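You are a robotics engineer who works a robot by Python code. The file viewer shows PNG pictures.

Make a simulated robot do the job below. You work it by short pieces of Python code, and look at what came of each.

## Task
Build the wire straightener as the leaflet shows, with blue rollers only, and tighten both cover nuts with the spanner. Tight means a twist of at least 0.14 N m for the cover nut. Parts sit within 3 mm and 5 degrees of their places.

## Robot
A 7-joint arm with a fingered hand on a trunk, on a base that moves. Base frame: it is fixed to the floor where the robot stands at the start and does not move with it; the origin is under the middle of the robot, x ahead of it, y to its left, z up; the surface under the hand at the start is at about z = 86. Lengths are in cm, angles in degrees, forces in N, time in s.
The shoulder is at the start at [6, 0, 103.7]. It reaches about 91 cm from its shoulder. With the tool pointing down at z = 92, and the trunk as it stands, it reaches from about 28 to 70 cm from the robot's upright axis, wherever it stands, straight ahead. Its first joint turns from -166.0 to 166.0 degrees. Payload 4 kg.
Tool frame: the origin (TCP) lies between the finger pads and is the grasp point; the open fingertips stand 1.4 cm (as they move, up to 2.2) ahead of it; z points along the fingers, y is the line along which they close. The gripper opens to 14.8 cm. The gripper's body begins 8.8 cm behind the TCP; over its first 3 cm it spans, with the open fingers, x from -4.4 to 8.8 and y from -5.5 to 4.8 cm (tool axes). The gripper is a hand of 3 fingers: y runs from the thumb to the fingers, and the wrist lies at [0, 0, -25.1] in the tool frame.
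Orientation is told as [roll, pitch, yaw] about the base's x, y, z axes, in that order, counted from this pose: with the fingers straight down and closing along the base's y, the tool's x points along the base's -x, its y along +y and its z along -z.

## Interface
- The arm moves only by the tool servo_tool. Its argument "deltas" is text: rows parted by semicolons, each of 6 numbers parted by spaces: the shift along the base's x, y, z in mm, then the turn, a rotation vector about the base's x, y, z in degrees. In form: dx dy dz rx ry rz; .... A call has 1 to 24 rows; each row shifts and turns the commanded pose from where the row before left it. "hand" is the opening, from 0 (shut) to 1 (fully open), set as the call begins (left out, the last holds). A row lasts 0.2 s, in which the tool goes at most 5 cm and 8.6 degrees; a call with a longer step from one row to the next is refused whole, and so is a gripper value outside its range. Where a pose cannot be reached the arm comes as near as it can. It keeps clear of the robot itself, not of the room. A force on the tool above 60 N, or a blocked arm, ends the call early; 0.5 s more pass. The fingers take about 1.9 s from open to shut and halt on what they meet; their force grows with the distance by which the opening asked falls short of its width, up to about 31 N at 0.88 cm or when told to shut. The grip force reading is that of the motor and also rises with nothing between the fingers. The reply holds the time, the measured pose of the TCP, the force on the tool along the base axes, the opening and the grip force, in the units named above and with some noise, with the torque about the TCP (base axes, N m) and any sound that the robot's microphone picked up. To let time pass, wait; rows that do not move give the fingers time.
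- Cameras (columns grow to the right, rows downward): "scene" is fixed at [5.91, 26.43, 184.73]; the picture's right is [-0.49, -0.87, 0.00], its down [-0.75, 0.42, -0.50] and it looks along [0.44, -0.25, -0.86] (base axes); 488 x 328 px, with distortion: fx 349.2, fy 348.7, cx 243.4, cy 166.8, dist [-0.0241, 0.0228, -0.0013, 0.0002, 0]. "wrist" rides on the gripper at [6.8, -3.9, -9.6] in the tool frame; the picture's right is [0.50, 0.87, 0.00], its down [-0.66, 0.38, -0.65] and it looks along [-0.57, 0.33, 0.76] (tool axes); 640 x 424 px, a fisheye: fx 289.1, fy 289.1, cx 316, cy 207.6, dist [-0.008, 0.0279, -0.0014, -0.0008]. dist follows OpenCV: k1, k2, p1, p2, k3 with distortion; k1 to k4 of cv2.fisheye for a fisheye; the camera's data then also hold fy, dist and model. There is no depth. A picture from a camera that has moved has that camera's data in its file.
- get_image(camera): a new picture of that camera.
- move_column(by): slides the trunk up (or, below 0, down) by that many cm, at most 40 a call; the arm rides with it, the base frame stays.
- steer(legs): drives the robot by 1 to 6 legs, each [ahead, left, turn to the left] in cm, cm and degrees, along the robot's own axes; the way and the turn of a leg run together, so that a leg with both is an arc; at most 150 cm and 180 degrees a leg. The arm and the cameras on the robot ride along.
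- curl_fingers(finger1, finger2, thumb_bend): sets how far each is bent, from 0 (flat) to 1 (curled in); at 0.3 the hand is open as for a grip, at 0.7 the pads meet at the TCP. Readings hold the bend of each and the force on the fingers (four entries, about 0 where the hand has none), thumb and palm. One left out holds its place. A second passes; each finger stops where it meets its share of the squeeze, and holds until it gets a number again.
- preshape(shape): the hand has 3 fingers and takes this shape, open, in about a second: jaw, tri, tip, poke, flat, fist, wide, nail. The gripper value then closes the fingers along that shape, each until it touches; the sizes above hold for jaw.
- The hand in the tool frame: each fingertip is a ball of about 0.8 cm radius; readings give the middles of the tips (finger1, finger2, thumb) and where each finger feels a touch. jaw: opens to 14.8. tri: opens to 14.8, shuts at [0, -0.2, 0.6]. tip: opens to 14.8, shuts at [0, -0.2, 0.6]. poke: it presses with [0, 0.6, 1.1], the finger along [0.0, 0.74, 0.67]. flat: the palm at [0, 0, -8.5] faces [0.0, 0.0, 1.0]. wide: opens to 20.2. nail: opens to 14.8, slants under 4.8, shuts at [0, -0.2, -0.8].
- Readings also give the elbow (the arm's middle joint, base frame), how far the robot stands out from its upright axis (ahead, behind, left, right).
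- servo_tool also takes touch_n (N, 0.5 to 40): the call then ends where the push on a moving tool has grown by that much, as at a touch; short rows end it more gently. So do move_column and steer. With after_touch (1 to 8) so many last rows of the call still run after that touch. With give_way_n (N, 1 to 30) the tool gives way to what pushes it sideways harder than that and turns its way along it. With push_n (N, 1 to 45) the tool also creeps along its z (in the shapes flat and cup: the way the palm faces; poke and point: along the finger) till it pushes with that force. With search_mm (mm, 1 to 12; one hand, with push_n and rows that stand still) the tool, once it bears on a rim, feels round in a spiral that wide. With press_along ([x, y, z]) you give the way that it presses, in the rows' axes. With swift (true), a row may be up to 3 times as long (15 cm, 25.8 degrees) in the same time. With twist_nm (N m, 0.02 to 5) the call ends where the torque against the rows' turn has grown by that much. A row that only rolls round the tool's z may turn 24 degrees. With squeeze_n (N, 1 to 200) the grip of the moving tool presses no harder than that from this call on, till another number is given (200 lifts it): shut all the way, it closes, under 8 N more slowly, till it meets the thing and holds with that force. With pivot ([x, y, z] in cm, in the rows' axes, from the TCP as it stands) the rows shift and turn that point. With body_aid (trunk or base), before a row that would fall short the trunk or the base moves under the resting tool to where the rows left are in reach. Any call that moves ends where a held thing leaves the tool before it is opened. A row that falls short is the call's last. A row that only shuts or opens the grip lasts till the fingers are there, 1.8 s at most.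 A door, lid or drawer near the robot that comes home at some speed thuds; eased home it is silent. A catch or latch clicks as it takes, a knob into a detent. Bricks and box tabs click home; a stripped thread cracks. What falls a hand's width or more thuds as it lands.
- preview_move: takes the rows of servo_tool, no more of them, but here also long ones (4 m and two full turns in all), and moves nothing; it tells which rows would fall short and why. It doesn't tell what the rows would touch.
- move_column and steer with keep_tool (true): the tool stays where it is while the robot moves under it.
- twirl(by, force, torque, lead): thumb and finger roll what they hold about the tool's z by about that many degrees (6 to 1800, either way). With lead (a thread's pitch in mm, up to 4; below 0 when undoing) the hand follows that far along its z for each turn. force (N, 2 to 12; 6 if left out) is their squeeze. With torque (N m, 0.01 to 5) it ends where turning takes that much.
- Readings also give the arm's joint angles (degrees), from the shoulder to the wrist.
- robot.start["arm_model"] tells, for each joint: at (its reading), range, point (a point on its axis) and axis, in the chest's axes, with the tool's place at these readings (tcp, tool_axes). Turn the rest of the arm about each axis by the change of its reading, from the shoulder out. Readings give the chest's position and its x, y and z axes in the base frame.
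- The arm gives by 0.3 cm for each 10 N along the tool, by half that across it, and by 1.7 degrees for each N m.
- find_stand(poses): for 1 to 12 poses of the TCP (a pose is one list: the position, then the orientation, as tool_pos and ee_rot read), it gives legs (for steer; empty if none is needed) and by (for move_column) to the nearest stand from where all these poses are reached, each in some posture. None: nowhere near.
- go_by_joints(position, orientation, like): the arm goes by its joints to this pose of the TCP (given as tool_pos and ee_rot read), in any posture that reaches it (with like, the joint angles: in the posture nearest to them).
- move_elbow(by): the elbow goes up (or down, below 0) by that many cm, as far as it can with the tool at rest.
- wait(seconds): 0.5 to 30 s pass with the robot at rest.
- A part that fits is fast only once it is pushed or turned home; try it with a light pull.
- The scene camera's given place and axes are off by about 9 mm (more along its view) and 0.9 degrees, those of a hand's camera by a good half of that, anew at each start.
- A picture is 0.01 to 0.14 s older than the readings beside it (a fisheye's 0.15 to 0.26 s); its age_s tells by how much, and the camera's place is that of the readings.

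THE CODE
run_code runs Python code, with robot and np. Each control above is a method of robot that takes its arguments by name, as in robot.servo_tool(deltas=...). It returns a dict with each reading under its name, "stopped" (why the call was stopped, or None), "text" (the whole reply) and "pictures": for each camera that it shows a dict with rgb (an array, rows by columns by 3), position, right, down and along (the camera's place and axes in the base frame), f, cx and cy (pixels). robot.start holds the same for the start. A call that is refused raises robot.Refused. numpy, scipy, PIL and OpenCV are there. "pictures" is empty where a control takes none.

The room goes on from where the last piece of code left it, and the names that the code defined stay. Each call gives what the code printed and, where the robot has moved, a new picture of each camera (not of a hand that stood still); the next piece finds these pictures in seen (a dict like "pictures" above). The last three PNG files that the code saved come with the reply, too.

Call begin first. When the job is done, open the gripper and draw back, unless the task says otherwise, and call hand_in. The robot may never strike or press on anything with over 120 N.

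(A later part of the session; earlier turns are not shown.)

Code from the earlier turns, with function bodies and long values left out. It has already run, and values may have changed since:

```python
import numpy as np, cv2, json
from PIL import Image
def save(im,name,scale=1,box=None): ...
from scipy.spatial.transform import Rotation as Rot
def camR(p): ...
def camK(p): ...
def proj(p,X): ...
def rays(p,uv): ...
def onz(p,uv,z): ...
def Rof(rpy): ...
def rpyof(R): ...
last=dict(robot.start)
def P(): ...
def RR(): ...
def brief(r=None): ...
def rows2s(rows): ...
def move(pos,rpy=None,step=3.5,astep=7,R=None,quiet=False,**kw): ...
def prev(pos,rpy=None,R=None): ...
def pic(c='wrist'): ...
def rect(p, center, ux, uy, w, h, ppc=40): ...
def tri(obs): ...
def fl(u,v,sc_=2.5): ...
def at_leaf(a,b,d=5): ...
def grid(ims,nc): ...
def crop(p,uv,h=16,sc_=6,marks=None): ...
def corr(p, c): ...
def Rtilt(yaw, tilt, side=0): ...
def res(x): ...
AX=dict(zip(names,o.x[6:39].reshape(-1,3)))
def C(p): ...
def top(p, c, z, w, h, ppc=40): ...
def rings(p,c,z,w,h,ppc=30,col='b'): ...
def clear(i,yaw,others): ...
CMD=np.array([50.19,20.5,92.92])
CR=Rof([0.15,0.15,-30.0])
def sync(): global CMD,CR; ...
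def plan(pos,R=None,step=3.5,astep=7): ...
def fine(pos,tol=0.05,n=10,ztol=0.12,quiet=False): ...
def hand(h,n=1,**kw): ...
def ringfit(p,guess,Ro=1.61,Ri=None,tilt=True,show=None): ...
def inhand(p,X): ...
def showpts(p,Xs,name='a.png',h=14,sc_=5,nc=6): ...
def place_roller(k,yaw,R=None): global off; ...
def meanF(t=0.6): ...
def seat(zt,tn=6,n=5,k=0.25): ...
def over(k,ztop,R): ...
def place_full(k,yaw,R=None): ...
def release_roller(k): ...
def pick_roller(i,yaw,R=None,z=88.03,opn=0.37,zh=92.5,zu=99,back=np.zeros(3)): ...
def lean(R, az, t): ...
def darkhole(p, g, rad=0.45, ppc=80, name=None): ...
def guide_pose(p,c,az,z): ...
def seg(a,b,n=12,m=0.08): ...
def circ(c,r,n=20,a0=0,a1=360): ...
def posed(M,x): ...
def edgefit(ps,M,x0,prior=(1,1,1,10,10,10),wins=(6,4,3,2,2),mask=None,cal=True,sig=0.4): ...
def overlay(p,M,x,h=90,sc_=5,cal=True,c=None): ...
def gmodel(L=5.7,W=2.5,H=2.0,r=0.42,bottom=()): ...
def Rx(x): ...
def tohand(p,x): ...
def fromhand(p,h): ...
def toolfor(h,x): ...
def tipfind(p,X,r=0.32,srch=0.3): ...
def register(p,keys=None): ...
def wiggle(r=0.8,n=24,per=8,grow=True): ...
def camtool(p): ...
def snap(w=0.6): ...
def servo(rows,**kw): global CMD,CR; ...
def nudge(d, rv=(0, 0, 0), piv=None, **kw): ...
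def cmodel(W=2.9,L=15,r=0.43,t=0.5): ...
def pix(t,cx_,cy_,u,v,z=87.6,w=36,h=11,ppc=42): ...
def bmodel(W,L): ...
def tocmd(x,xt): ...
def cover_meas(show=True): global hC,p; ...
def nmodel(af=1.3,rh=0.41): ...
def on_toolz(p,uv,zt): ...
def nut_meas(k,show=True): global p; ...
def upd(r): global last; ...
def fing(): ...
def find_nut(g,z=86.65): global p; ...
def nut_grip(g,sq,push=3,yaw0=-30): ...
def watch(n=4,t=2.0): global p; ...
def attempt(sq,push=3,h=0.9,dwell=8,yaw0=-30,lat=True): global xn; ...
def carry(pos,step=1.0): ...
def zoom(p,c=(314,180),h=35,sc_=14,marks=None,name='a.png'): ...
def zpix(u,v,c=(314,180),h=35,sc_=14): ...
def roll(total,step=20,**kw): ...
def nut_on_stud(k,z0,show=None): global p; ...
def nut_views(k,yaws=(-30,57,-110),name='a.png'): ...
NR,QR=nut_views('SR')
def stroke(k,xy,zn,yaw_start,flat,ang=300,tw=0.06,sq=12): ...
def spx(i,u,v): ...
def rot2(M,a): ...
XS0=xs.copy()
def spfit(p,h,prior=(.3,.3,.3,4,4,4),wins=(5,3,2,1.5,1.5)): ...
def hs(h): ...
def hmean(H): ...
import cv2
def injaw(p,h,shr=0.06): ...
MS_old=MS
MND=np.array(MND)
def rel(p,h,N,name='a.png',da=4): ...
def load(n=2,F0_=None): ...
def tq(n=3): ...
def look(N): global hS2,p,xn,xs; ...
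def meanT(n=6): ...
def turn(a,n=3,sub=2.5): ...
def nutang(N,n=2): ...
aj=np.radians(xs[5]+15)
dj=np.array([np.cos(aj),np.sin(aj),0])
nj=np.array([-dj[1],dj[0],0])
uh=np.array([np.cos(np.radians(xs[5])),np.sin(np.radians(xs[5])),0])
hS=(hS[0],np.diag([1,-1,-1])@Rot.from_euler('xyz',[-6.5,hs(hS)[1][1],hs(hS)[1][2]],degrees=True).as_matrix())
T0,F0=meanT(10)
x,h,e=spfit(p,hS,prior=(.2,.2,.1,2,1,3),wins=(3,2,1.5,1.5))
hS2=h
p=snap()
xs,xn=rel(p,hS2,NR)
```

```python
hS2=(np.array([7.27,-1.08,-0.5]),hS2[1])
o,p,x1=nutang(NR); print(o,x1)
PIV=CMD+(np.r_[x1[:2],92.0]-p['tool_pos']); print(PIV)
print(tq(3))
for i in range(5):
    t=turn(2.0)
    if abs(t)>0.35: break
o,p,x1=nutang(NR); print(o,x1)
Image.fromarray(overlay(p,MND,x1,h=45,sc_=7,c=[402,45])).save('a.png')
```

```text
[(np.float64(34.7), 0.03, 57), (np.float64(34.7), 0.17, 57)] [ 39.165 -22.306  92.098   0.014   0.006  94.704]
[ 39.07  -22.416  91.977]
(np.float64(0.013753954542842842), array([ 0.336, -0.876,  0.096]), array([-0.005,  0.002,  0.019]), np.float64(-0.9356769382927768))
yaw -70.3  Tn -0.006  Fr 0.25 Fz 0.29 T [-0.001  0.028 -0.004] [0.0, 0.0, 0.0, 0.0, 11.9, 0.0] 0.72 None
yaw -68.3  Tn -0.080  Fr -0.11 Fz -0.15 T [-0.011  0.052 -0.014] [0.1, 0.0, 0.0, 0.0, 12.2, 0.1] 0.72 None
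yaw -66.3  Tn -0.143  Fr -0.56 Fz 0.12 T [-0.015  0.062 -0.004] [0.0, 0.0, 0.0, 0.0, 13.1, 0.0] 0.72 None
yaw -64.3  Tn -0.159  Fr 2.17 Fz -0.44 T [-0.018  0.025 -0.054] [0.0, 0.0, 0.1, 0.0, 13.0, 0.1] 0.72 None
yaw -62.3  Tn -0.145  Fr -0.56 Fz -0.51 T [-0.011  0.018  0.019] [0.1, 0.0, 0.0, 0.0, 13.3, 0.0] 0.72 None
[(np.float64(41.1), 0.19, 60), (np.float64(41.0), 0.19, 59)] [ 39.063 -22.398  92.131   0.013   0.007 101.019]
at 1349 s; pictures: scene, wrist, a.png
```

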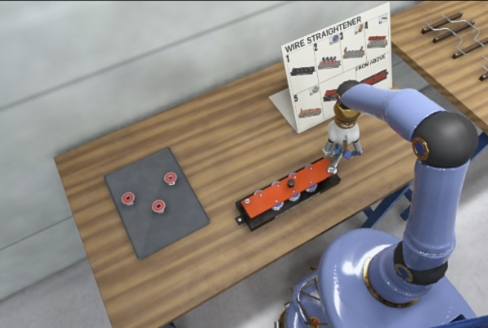

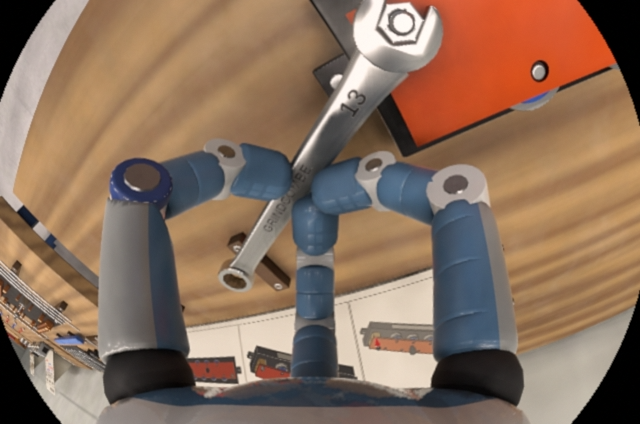

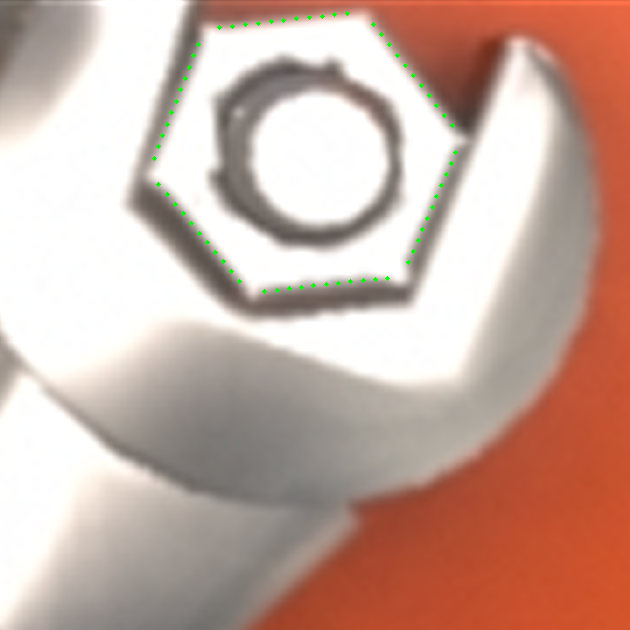

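```python
for i in range(8):
    t=turn(5,n=2,sub=1.25)
o,p,x1=nutang(NR); print(o,x1); print(last['joint angles'])
Image.fromarray(overlay(p,MND,x1,h=45,sc_=7,c=[402,45])).save('a.png')
```

```text
yaw -57.3  Tn -0.114  Fr -0.69 Fz -0.34 T [-0.053  0.005  0.016] [0.1, 0.0, 0.0, 0.0, 13.4, 0.1] 0.72 None
yaw -52.3  Tn -0.048  Fr 0.77 Fz -0.46 T [-0.028  0.02   0.006] [0.0, 0.1, 0.1, 0.0, 13.6, 0.0] 0.72 None
yaw -47.3  Tn -0.125  Fr 2.41 Fz -0.01 T [-0.043  0.015 -0.024] [0.0, 0.1, 0.0, 0.0, 13.7, 0.1] 0.72 None
yaw -42.3  Tn -0.112  Fr -0.60 Fz -0.68 T [-0.018 -0.025 -0.009] [0.1, 0.1, 0.0, 0.1, 13.8, 0.1] 0.72 None
yaw -37.3  Tn -0.062  Fr 0.07 Fz 0.47 T [-0.008  0.035  0.011] [0.0, 0.0, 0.0, 0.0, 13.4, 0.0] 0.72 None
yaw -32.3  Tn -0.072  Fr 0.60 Fz 0.01 T [ 0.007 -0.005 -0.019] [0.0, 0.1, 0.1, 0.0, 13.2, 0.0] 0.72 None
yaw -27.3  Tn -0.074  Fr 1.48 Fz 0.32 T [-0.008  0.03  -0.009] [0.0, 0.1, 0.0, 0.1, 13.2, 0.0] 0.72 None
yaw -22.3  Tn -0.037  Fr 1.44 Fz -0.04 T [-0.048  0.03   0.011] [0.1, 0.0, 0.0, 0.0, 12.7, 0.0] 0.72 None
[(np.float64(21.9), 0.22, 53), (np.float64(21.7), 0.23, 53)] [ 39.173 -22.49   92.336  -0.014   0.002 141.724]
[-3.6, 17.8, -7.3, 112.0, -5.6, 51.2, -67.0]
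at 1369 s; pictures: scene, wrist, a.png
```

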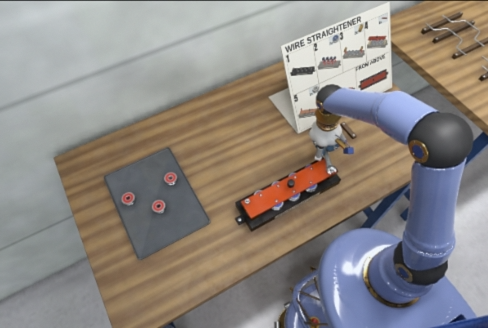

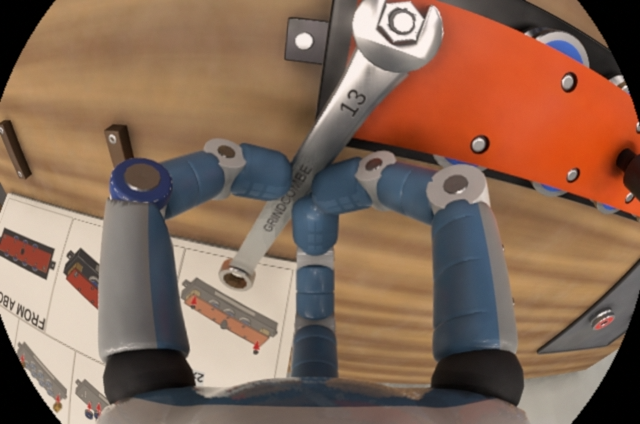

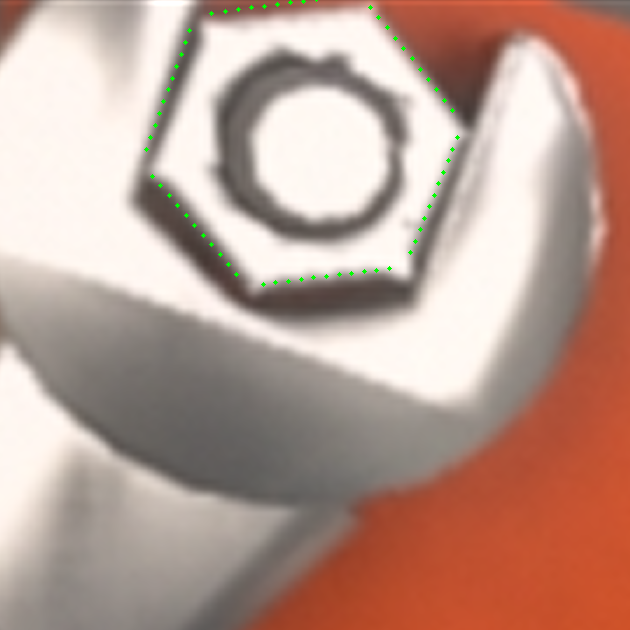

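```python
LOG=[]
for i in range(10):
    t=turn(-5,n=2,sub=0.85); LOG.append((rpyof(CR)[2],t))
    if t>0.24: break
else:
  for i in range(10):
    t=turn(-2,n=3,sub=0.7); LOG.append((rpyof(CR)[2],t))
    if t>0.24: break
o,p,x1=nutang(NR); print(o,x1); print(last['joint angles'])
Image.fromarray(overlay(p,MND,x1,h=45,sc_=7,c=[402,45])).save('a.png')
```

```text
yaw -27.4  Tn 0.028  Fr -0.58 Fz 0.43 T [-0.013  0.025  0.001] [0.0, 0.0, 0.0, 0.0, 12.4, 0.0] 0.71 None
yaw -32.3  Tn 0.075  Fr -0.08 Fz 0.52 T [-0.008 -0.015  0.016] [0.0, 0.0, 0.1, 0.0, 11.5, 0.1] 0.71 None
yaw -37.3  Tn 0.064  Fr 0.00 Fz -0.07 T [-0.008 -0.025 -0.004] [0.1, 0.0, 0.0, 0.0, 11.8, 0.0] 0.71 None
yaw -42.3  Tn 0.063  Fr 0.29 Fz -0.16 T [-0.028  0.03  -0.004] [0.1, 0.0, 0.0, 0.0, 11.3, 0.1] 0.71 None
yaw -47.3  Tn 0.096  Fr 0.87 Fz -0.10 T [-0.008 -0.005 -0.004] [0.1, 0.1, 0.0, 0.0, 11.3, 0.0] 0.71 None
yaw -52.3  Tn 0.134  Fr -1.83 Fz 0.40 T [-0.028  0.02   0.006] [0.0, 0.0, 0.1, 0.0, 11.4, 0.0] 0.71 None
yaw -57.3  Tn 0.161  Fr 0.31 Fz -0.13 T [-0.013  0.025  0.011] [0.0, 0.1, 0.0, 0.1, 11.0, 0.0] 0.71 None
yaw -62.3  Tn 0.110  Fr 1.35 Fz -0.69 T [-0.043 -0.005  0.011] [0.0, 10.4, 0.1, 0.0, 11.5, 0.1] 0.71 None
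yaw -67.3  Tn 0.187  Fr 1.74 Fz 0.87 T [0.007 0.035 0.001] [0.1, 10.3, 0.0, 0.1, 9.3, 0.0] 0.71 None
yaw -72.3  Tn 0.132  Fr -0.78 Fz 0.06 T [-0.033  0.005  0.016] [0.1, 10.3, 0.0, 0.0, 8.7, 0.0] 0.71 None
yaw -74.3  Tn 0.218  Fr -0.35 Fz 0.25 T [-0.001  0.015 -0.014] [0.1, 10.0, 0.0, 0.0, 9.1, 0.0] 0.71 None
yaw -76.3  Tn 0.224  Fr -0.56 Fz 0.32 T [-0.005  0.018  0.006] [0.0, 10.1, 0.0, 0.0, 8.4, 0.0] 0.71 None
yaw -78.3  Tn 0.226  Fr -0.46 Fz 0.41 T [0.012 0.038 0.009] [0.0, 10.2, 0.1, 0.0, 9.1, 0.1] 0.71 None
yaw -80.3  Tn 0.196  Fr -1.46 Fz 0.44 T [0.009 0.048 0.006] [0.0, 10.8, 0.0, 0.1, 8.8, 0.1] 0.71 None
yaw -82.3  Tn 0.213  Fr -2.33 Fz 0.43 T [0.002 0.035 0.016] [0.1, 10.6, 0.0, 0.1, 8.7, 0.0] 0.71 None
yaw -84.3  Tn 0.246  Fr -0.42 Fz -0.04 T [0.005 0.025 0.023] [0.0, 11.2, 0.0, 0.1, 8.6, 0.1] 0.71 None
[(np.float64(25.8), 0.18, 55), (np.float64(25.7), 0.14, 55)] [ 39.256 -22.596  92.097   0.015   0.005  85.66 ]
[-3.1, 15.2, -19.0, 116.5, 1.5, 54.5, -21.9]
at 1414 s; pictures: scene, wrist, a.png
```

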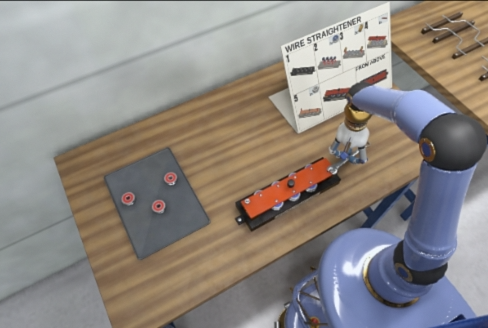

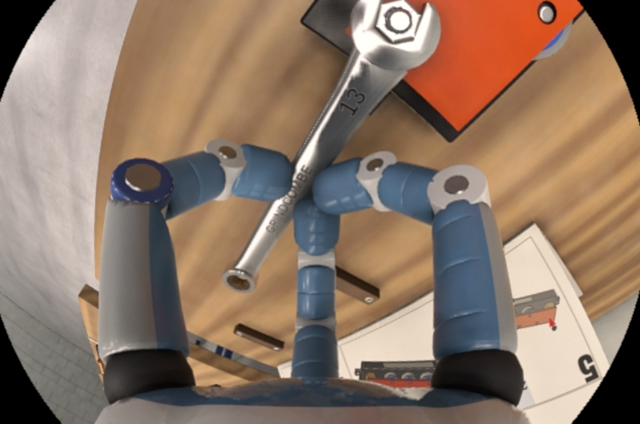

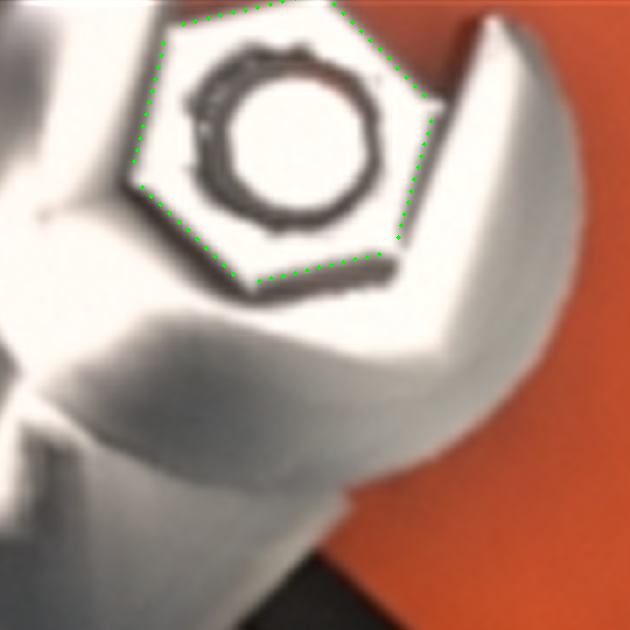

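```python
for i in range(3):
    t=turn(-2,n=4,sub=0.7)
    if t>0.265: break
print(tq(6)[0])
o,p,x1=nutang(NR); print(o)
for i in range(5):
    t=turn(1.2,n=2)
    if t<0.035: break
o,p,x1=nutang(NR); print(o,x1)
Image.fromarray(overlay(p,MND,x1,h=45,sc_=7,c=[402,45])).save('a.png')
```

```text
yaw -86.3  Tn 0.241  Fr 0.59 Fz 0.24 T [-0.001  0.023  0.006] [0.0, 11.0, 0.1, 0.0, 8.6, 0.0] 0.71 None
yaw -88.3  Tn 0.255  Fr -1.06 Fz -0.00 T [0.005 0.02  0.046] [0.1, 11.4, 0.0, 0.0, 9.0, 0.0] 0.71 None
yaw -90.3  Tn 0.235  Fr 0.36 Fz 0.24 T [-0.     0.05  -0.012] [0.1, 10.8, 0.0, 0.0, 9.4, 0.0] 0.71 None
0.2473160946534781
[(np.float64(20.3), 0.19, 55), (np.float64(20.5), 0.17, 55)]
yaw -89.1  Tn 0.102  Fr 0.66 Fz -0.16 T [-0.003  0.    -0.054] [0.1, 9.9, 0.0, 0.0, 9.4, 0.1] 0.71 None
yaw -87.9  Tn 0.019  Fr -0.22 Fz -0.17 T [ 0.012  0.045 -0.009] [0.0, 0.0, 0.0, 0.0, 10.0, 0.0] 0.72 None
[(np.float64(19.1), 0.25, 56), (np.float64(19.8), 0.26, 53)] [ 39.094 -22.452  92.3    -0.016   0.002  79.824]
at 1432 s; pictures: scene, wrist, a.png
```

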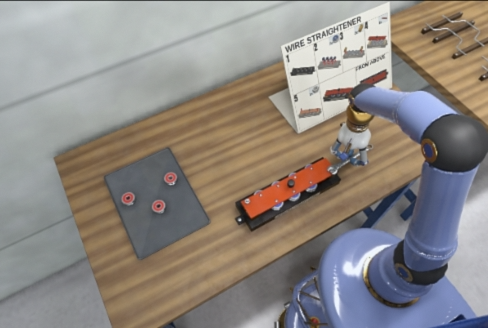

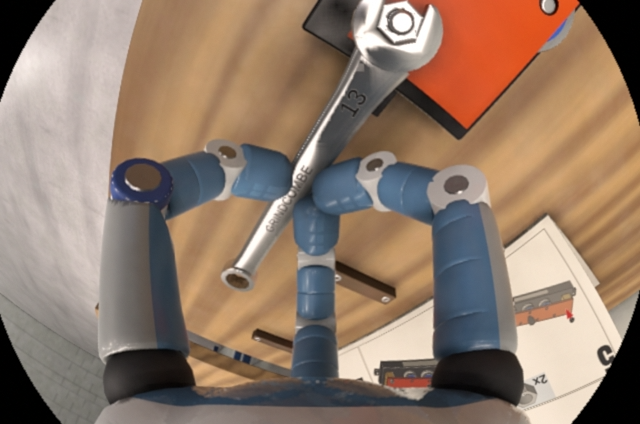

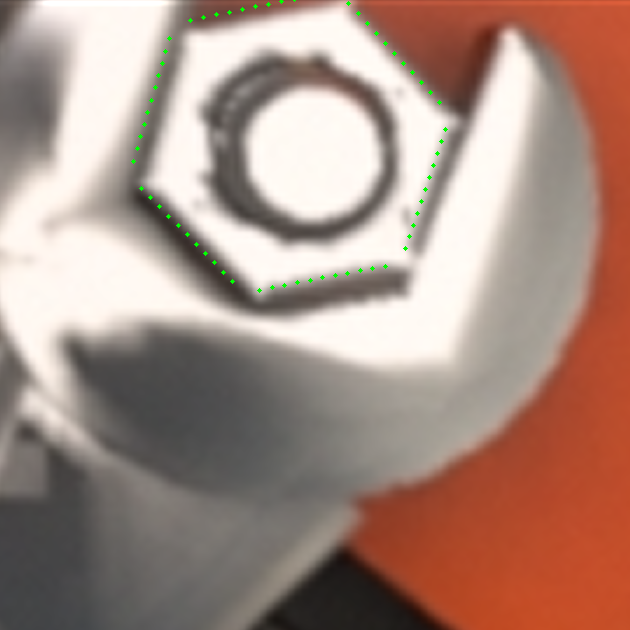

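```python
turn(1.4,n=1)
aj=np.radians(110.5); dj=np.array([np.cos(aj),np.sin(aj),0]); nj=np.array([-dj[1],dj[0],0])
ok=True
for i in range(4):
    nudge(-0.5*dj); F,T=load(1)
    if np.linalg.norm(F)>5: ok=False; break
if ok:
    nudge([0,0,1.5]); nudge([0,0,2.1]); fing()
    move([45,-24,95.6],[-6.4,-1.5,-55],step=1.5,astep=5,quiet=True)
    move([49,-12,95.6],[-6.4,-1.5,-20],step=1.5,astep=5,quiet=True)
    move([58,0,95.6],[-6.4,-1.5,20],step=1.5,astep=5,quiet=True)
    move([60,0,88.3],[-6.4,-1.5,40],step=1.5,astep=5,quiet=True)
    move([60,0,88.3],[-6.4,-1.5,95],step=1.5,astep=5)
    p=snap(); x,h,e=spfit(p,hS2); print(x,e,hs(h)); fing(); print(XS0,last['joint angles'])
```

```text
yaw -86.5  Tn 0.016  Fr -0.28 Fz 0.12 T [-0.008  0.025 -0.024] [0.1, 0.1, 0.0, 0.1, 9.9, 0.1] 0.71 None
  Fd 0.11 Fn -0.09 Fz -0.07 T [-0.008  0.025  0.016]
  Fd -0.09 Fn -0.20 Fz -0.45 T [ 0.012  0.025 -0.034]
  Fd -0.17 Fn 0.15 Fz 0.19 T [0.002 0.015 0.026]
  Fd -0.17 Fn -0.15 Fz 0.18 T [-0.028  0.015  0.006]
gap 0.71 gf 4.7 tips [[0.65, 0.48, -0.82], [-0.7, 0.37, -0.85], [-0.01, -1.94, -0.65]] ff [0.0, 0.0, 0.0, 0.0, 10.9, 0.0] touch [None, None, [-0.05, -1.47, -0.02]]
t 1450.9 pos [59.88, -0.04, 88.2] rot [-6.5, -1.4, 94.9] F [-0.5, 0.4, -0.3] T [-0.03, 0.01, 0.01] gap 0.71 gf 5.3 stop None {}
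[ 61.658  -7.215  88.629   6.123  -0.33  -84.126] 0.25 (array([ 7.27, -1.11, -0.47]), array([-0.4, -1.6,  1.3]))
gap 0.71 gf 4.7 tips [[0.65, 0.48, -0.82], [-0.7, 0.37, -0.85], [-0.01, -1.94, -0.65]] ff [0.1, 0.0, 0.0, 0.0, 10.3, 0.0] touch [None, None, [-0.13, -1.4, -0.01]]
[ 67.882 -13.809  86.49   -1.11   -0.166 -84.169] [-4.1, 44.0, 25.6, 79.4, -22.3, 54.8, -150.2]
at 1452 s; pictures: scene, wrist
```

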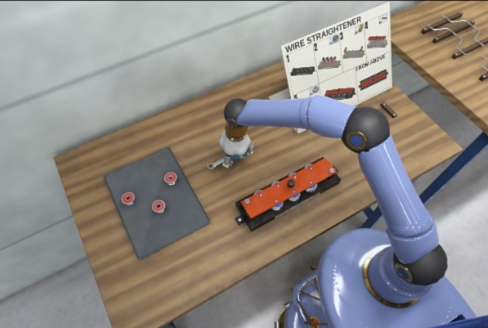

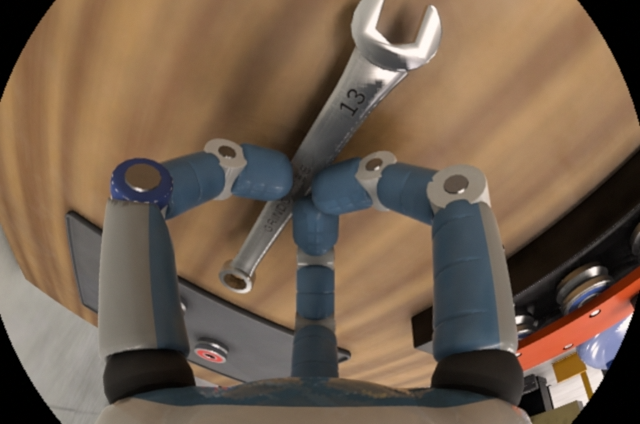

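```python
move([66.2,-6.67,87.3],[-1.0,-0.7,94.6],step=1.2)
print(meanF())
r=servo([[0,0,-1,0,0,0]]*16,touch_n=2.5); brief(r); print(meanF())
```

```text
t 1453.6 pos [66.22, -6.53, 87.3] rot [-1.2, -0.5, 94.8] F [0.4, 0.7, -1.7] T [0.01, -0.03, -0.04] gap 0.71 gf 4.7 stop None {}
(array([ 0.05, -0.19, -0.71]), array([ 0.02,  0.02, -0.02]))
t 1457.0 pos [66.28, -6.59, 86.45] rot [-1.1, -0.7, 94.6] F [0.4, -0.2, -0.7] T [-0.03, 0.0, -0.02] gap 0.72 gf 4.6 stop stopped in row 12: the force on the tool changed by as much as was asked; the commanded pose now lies on the row's line, as far along as the tool got {}
(array([0.01, 0.22, 0.34]), array([-0.01, -0.02,  0.01]))
at 1458 s; pictures: scene, wrist
```

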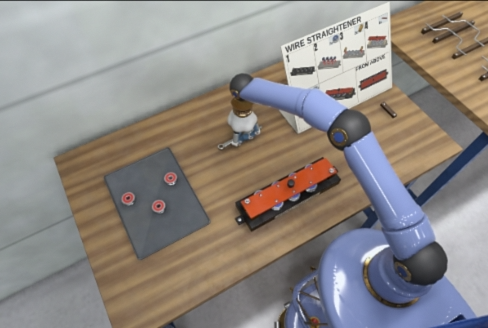

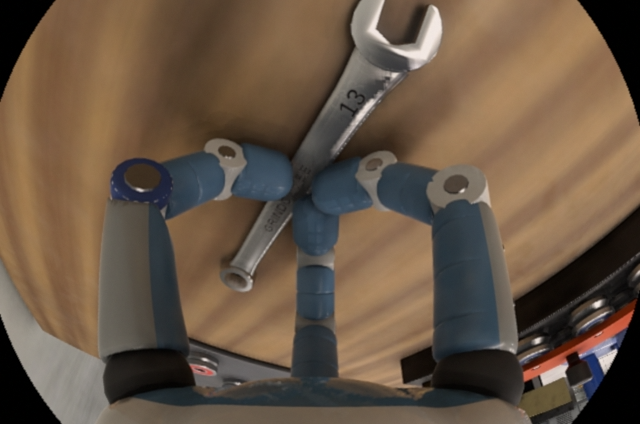

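```python
r=nudge([0,0,-0.1]); F,T=meanF(); print(F,T,P())
if F[2]<0.3:
    r=servo([[0,0,-0.7,0,0,0]]*6,touch_n=3); brief(r); F,T=meanF(); print(F,T)
hand(0.22,n=4); fing(); print(meanF())
nudge([0,0,1.0]); nudge([0,0,2.0]); move([CMD[0],CMD[1],96],[0,0,94.6],step=2)
p=snap(); x,e,n=edgefit(p,MS_old,XS0,prior=(1,1,.1,1,1,5),wins=(10,6,4,2,1.5)); print(x,e,n)
Image.fromarray(overlay(p,MS_old,x,h=130,sc_=3)).save('a.png')
```

```text
[-0.28 -0.32  2.17] [-0.01 -0.09  0.  ] [66.36 -6.61 86.27]
gap 3.26 gf 0.2 tips [[2.08, 1.17, -0.82], [-2.07, 1.17, -0.86], [0.06, -2.38, -0.81]] ff [0.0, 0.0, 0.0, 0.0, 0.1, 0.0] touch None
(array([-0.14, -0.22,  0.08]), array([0.01, 0.04, 0.01]))
t 1463.3 pos [66.34, -6.69, 95.91] rot [-0.3, -0.2, 94.7] F [-0.2, 0.9, -0.3] T [-0.01, -0.01, 0.0] gap 3.26 gf 0.1 stop None {}
[ 67.865 -13.821  86.653  -0.748   1.286 -84.853] 0.36 69
at 1464 s; pictures: scene, wrist, a.png
```

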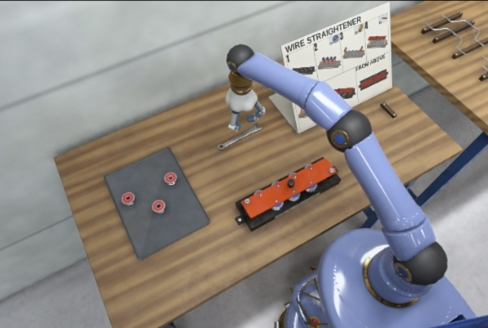

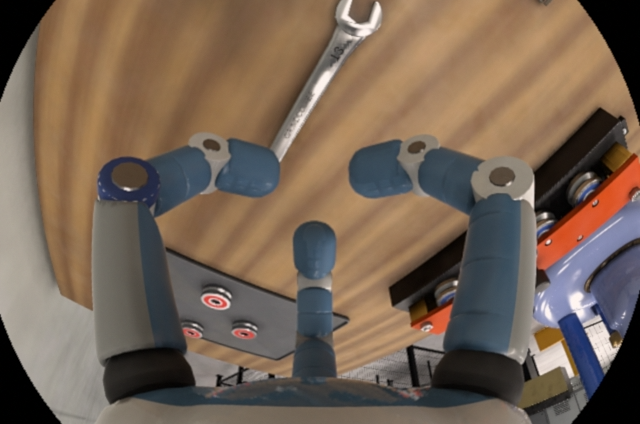

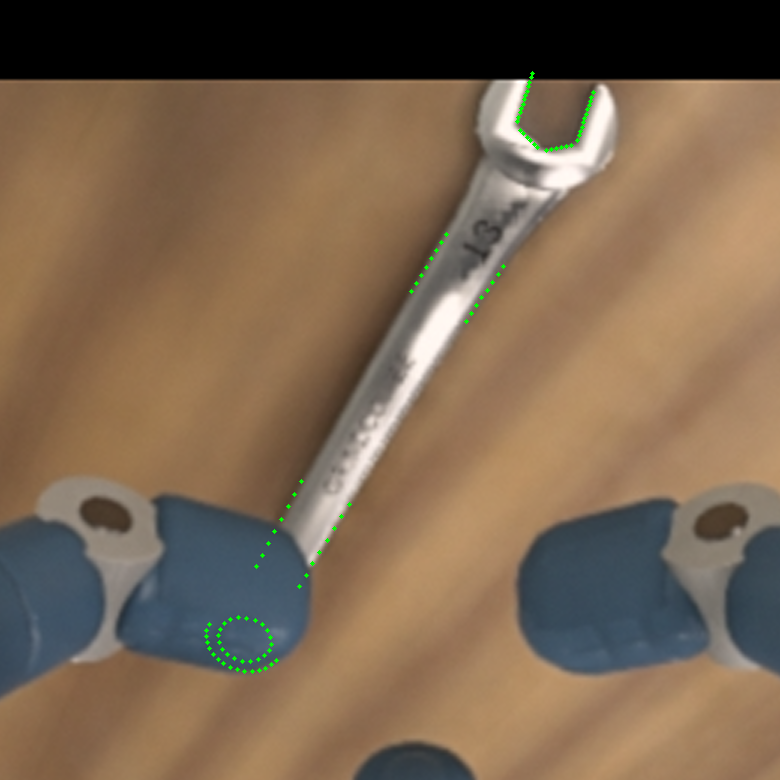

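```python
move([58,-4,101],[0,0,40],step=3,hand=0.6,quiet=True)
ims=[]
move([42.7,4.6,99.5],[0,0,-30],step=3,quiet=True); p1=snap()
b=min([edgefit(p1,MND,[42.72,4.6,92.26,0,0,a],prior=(.15,.15,.1,.1,.1,20),wins=(3,2,1.5,1.2)) for a in (5,20,35,50)],key=lambda t:t[1]); print('left',b)
move([39.2,-22.4,99.5],[0,0,-30],step=3,quiet=True); p2=snap()
b=min([edgefit(p2,MND,[39.18,-22.43,92.26,0,0,a],prior=(.15,.15,.1,.1,.1,20),wins=(3,2,1.5,1.2)) for a in (5,20,35,50)],key=lambda t:t[1]); print('right',b)
move([46,-9,103],[0,0,30],step=3,quiet=True,hand=1.0); p3=snap()
move([56,-9,96],[0,0,30],step=3,quiet=True); p4=snap()
Image.fromarray(np.hstack([crop(p1,proj(C(p1),[42.72,4.6,92.2])[0],45,7),crop(p2,proj(C(p2),[39.18,-22.43,92.2])[0],45,7)])).save('a.png')
Image.fromarray(cv2.resize(p3['rgb'],None,fx=2,fy=2,interpolation=cv2.INTER_CUBIC)).save('b.png')
```

```text
left (array([42.681,  4.561, 92.623, -0.01 , -0.028, 22.278]), 0.2, 66)
right (array([ 39.131, -22.434,  92.489,  -0.01 ,  -0.012,  18.906]), 0.12, 66)
at 1477 s; pictures: scene, wrist, a.png, b.png
```

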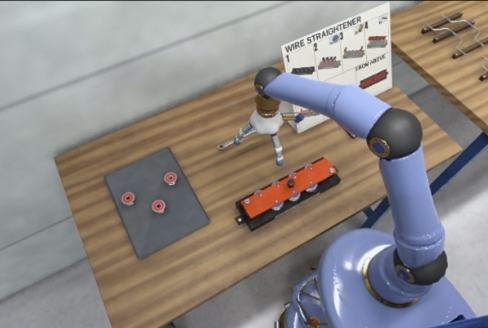

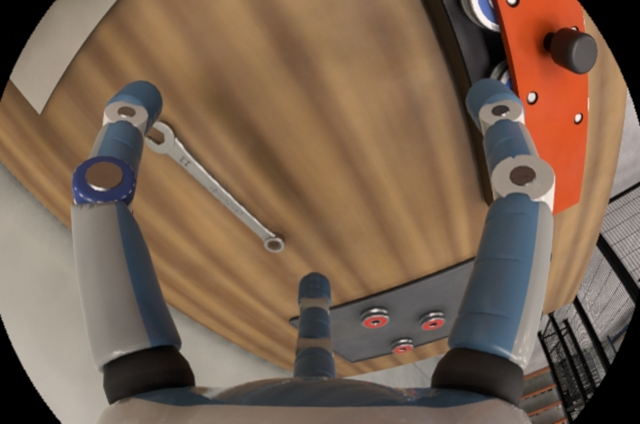

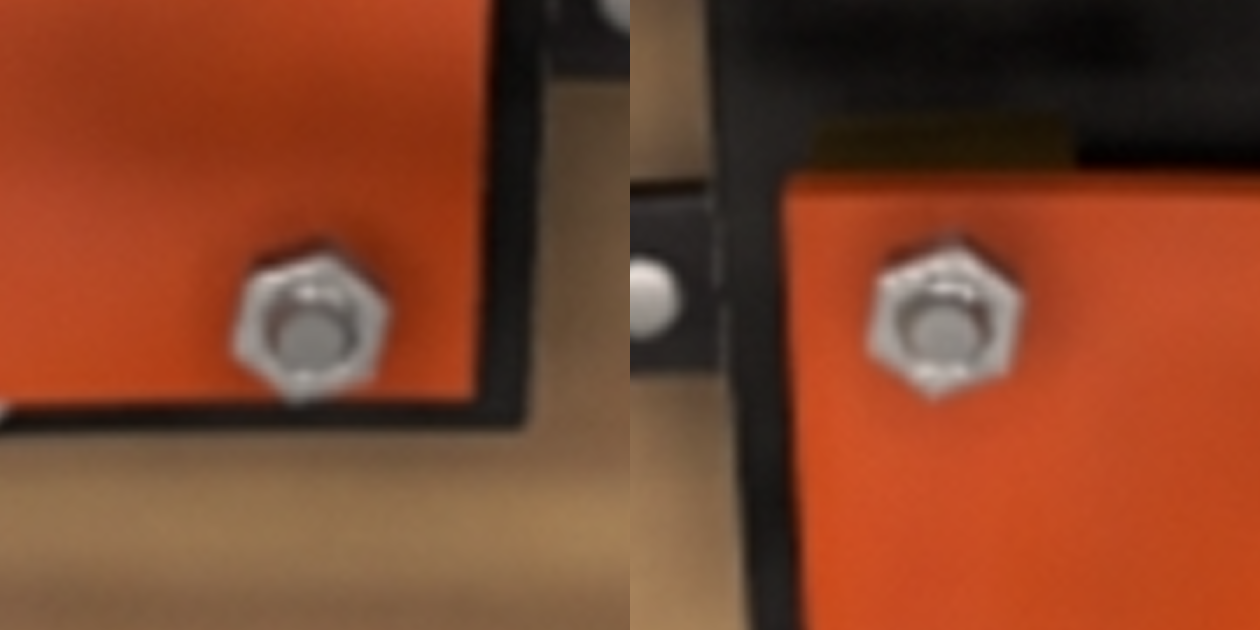

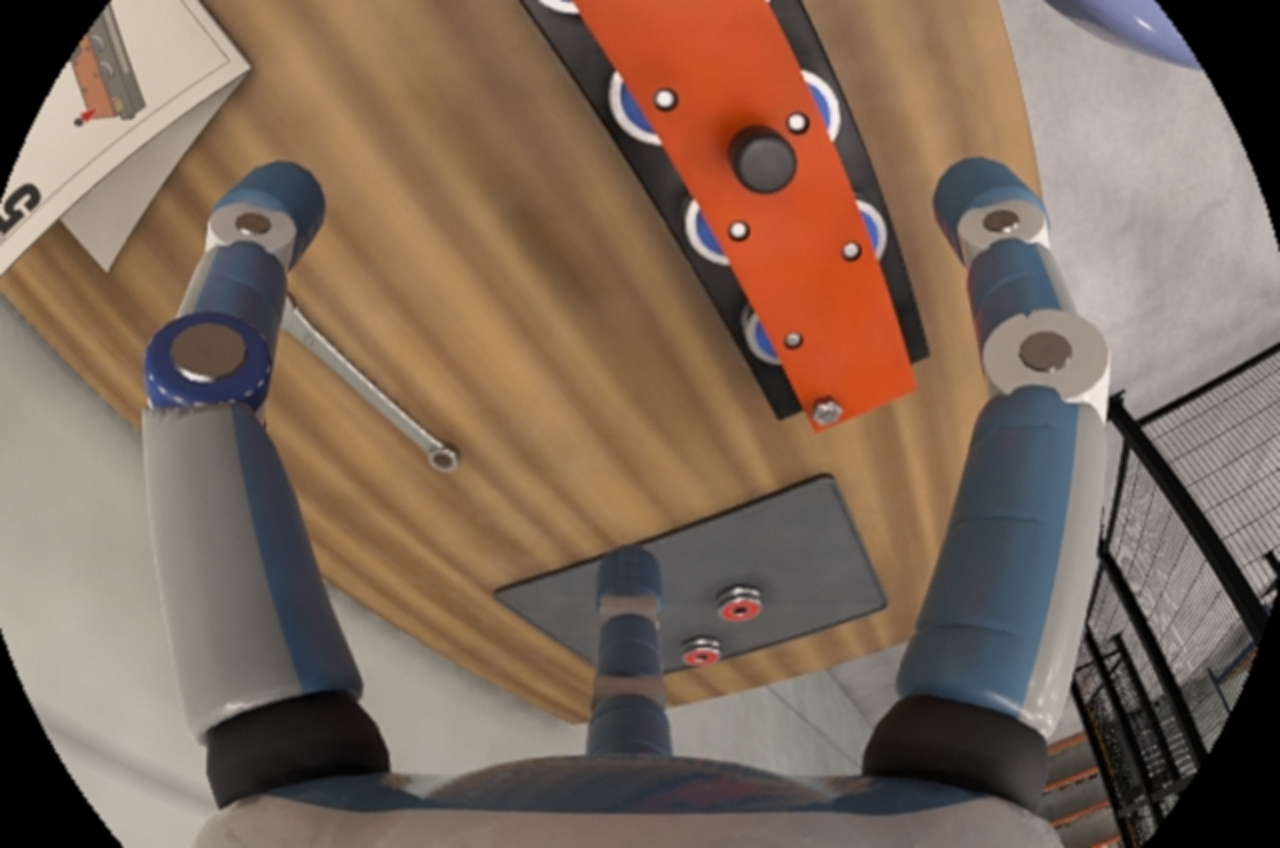

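```python
print(AX.keys() if hasattr(AX,'keys') else AX)
move([52,0,99],[0,0,0],step=3,quiet=True,hand=0.3)
res={}
ims=[]
for nm,c in (('L',(42.72,4.6)),('R',(39.18,-22.43))):
    move([c[0],c[1],99],[0,0,-30],step=3,quiet=True)
    Q=[]
    for yw,off in ((-30,3.5),(10,3.5),(-70,3.5)):
        a=np.radians(yw); move([c[0]+off*np.cos(a),c[1]+off*np.sin(a),95.2],[0,0,yw],step=2,quiet=True); pp=snap(); Q.append(pp)
        b=min([edgefit(pp,MND,[c[0],c[1],92.26,0,0,a_],prior=(.2,.2,.05,.1,.1,20),wins=(3,2,1.5,1.2)) for a_ in (5,20,35,50)],key=lambda t:t[1]); print(nm,yw,b)
        ims.append(overlay(pp,MND,b[0],h=30,sc_=7))
    move([CMD[0],CMD[1],99],[0,0,-30],step=3,quiet=True)
Image.fromarray(np.vstack([np.hstack(ims[:3]),np.hstack(ims[3:])])).save('a.png')
```

```text
dict_keys(['B1', 'B2', 'B3', 'B4', 'F1', 'F2', 'F3', 'SL', 'SR', 'PL', 'PR'])
L -30 (array([42.746,  4.644, 92.354, -0.005, -0.025, 18.449]), 0.11, 66)
L 10 (array([42.724,  4.527, 92.399,  0.013, -0.02 , 17.054]), 0.14, 66)
L -70 (array([42.827,  4.577, 92.329, -0.014, -0.02 , 19.348]), 0.15, 66)
R -30 (array([ 39.094, -22.36 ,  92.301,  -0.006,  -0.017,  19.79 ]), 0.1, 66)
R 10 (array([ 39.078, -22.429,  92.328,   0.005,  -0.016,  19.94 ]), 0.02, 66)
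R -70 (array([ 39.243, -22.438,  92.226,  -0.004,  -0.002,  20.303]), 0.02, 66)
at 1500 s; pictures: scene, wrist, a.png
```

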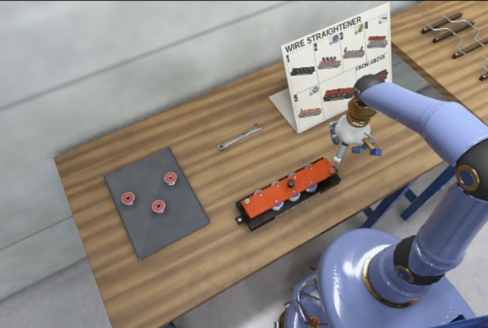

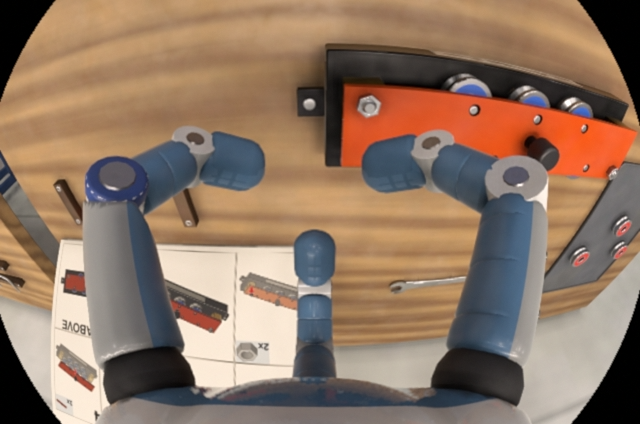

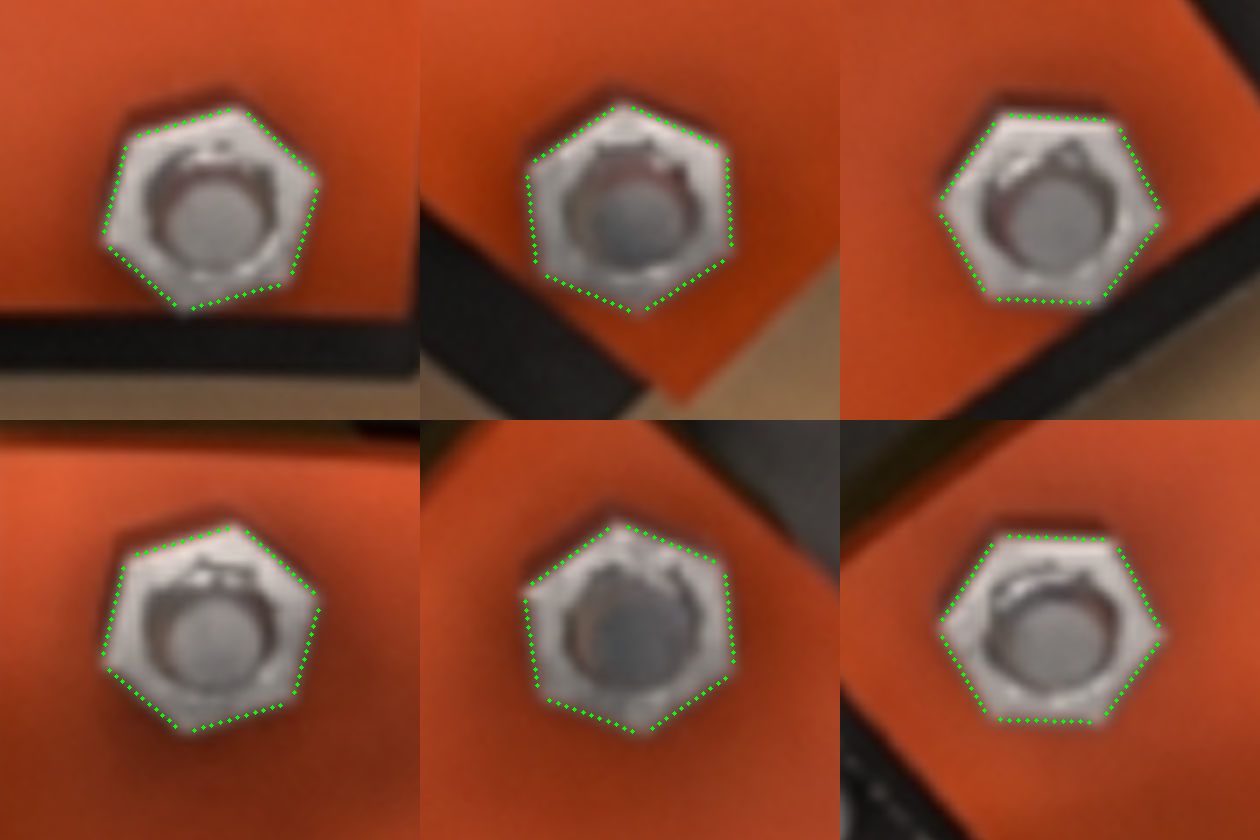

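```python
move([40,-26,112],[0,0,-30],step=3,quiet=True)
move([36,-34,118],[0,0,-30],step=3,hand=1.0)
upd(robot.wait(seconds=1.5))
ps=robot.get_image(camera='scene')['pictures']['scene']
s0=robot.start['pictures']['scene']['rgb']
Image.fromarray(cv2.resize(np.vstack([s0,ps['rgb']]),None,fx=2.2,fy=2.2,interpolation=cv2.INTER_CUBIC)).save('a.png'); brief()
```

```text
t 1502.7 pos [36.07, -34.16, 117.88] rot [0.1, -0.1, -30.0] F [0.4, 0.6, 0.1] T [-0.03, 0.01, -0.02] gap 13.67 gf 0.0 stop None {}
t 1504.2 pos [36.08, -34.13, 117.86] rot [0.0, -0.1, -30.0] F [-0.2, -0.5, -0.3] T [0.0, -0.01, 0.02] gap 14.79 gf 0.1 stop None {}
at 1504 s; pictures: scene, wrist, a.png
```

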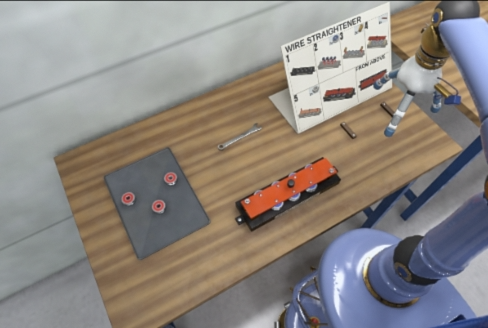

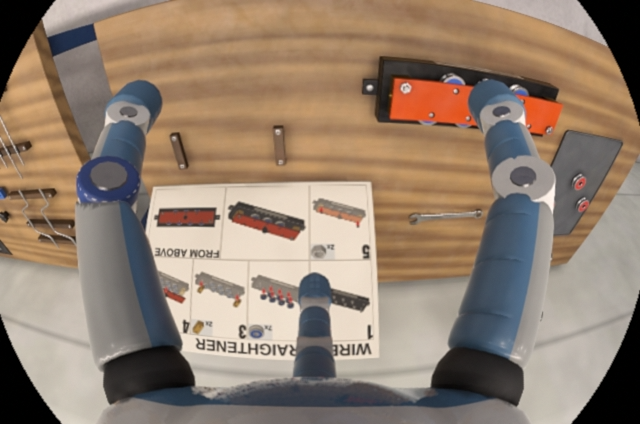

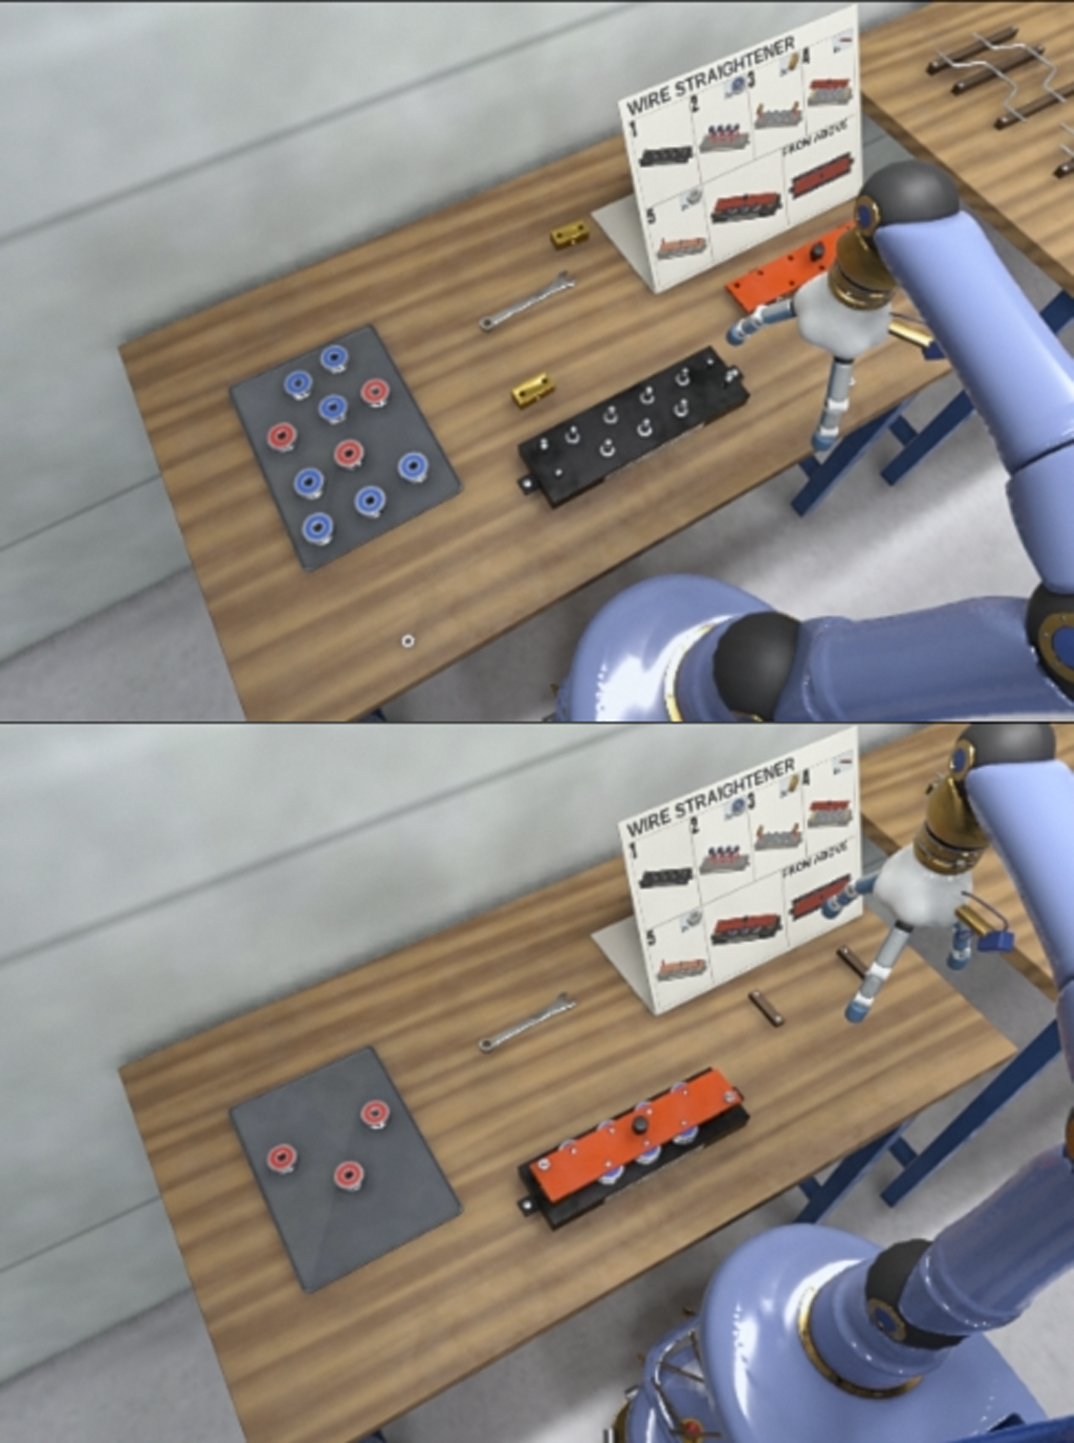

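Request:
hand_in()

```text
Handed in.
```

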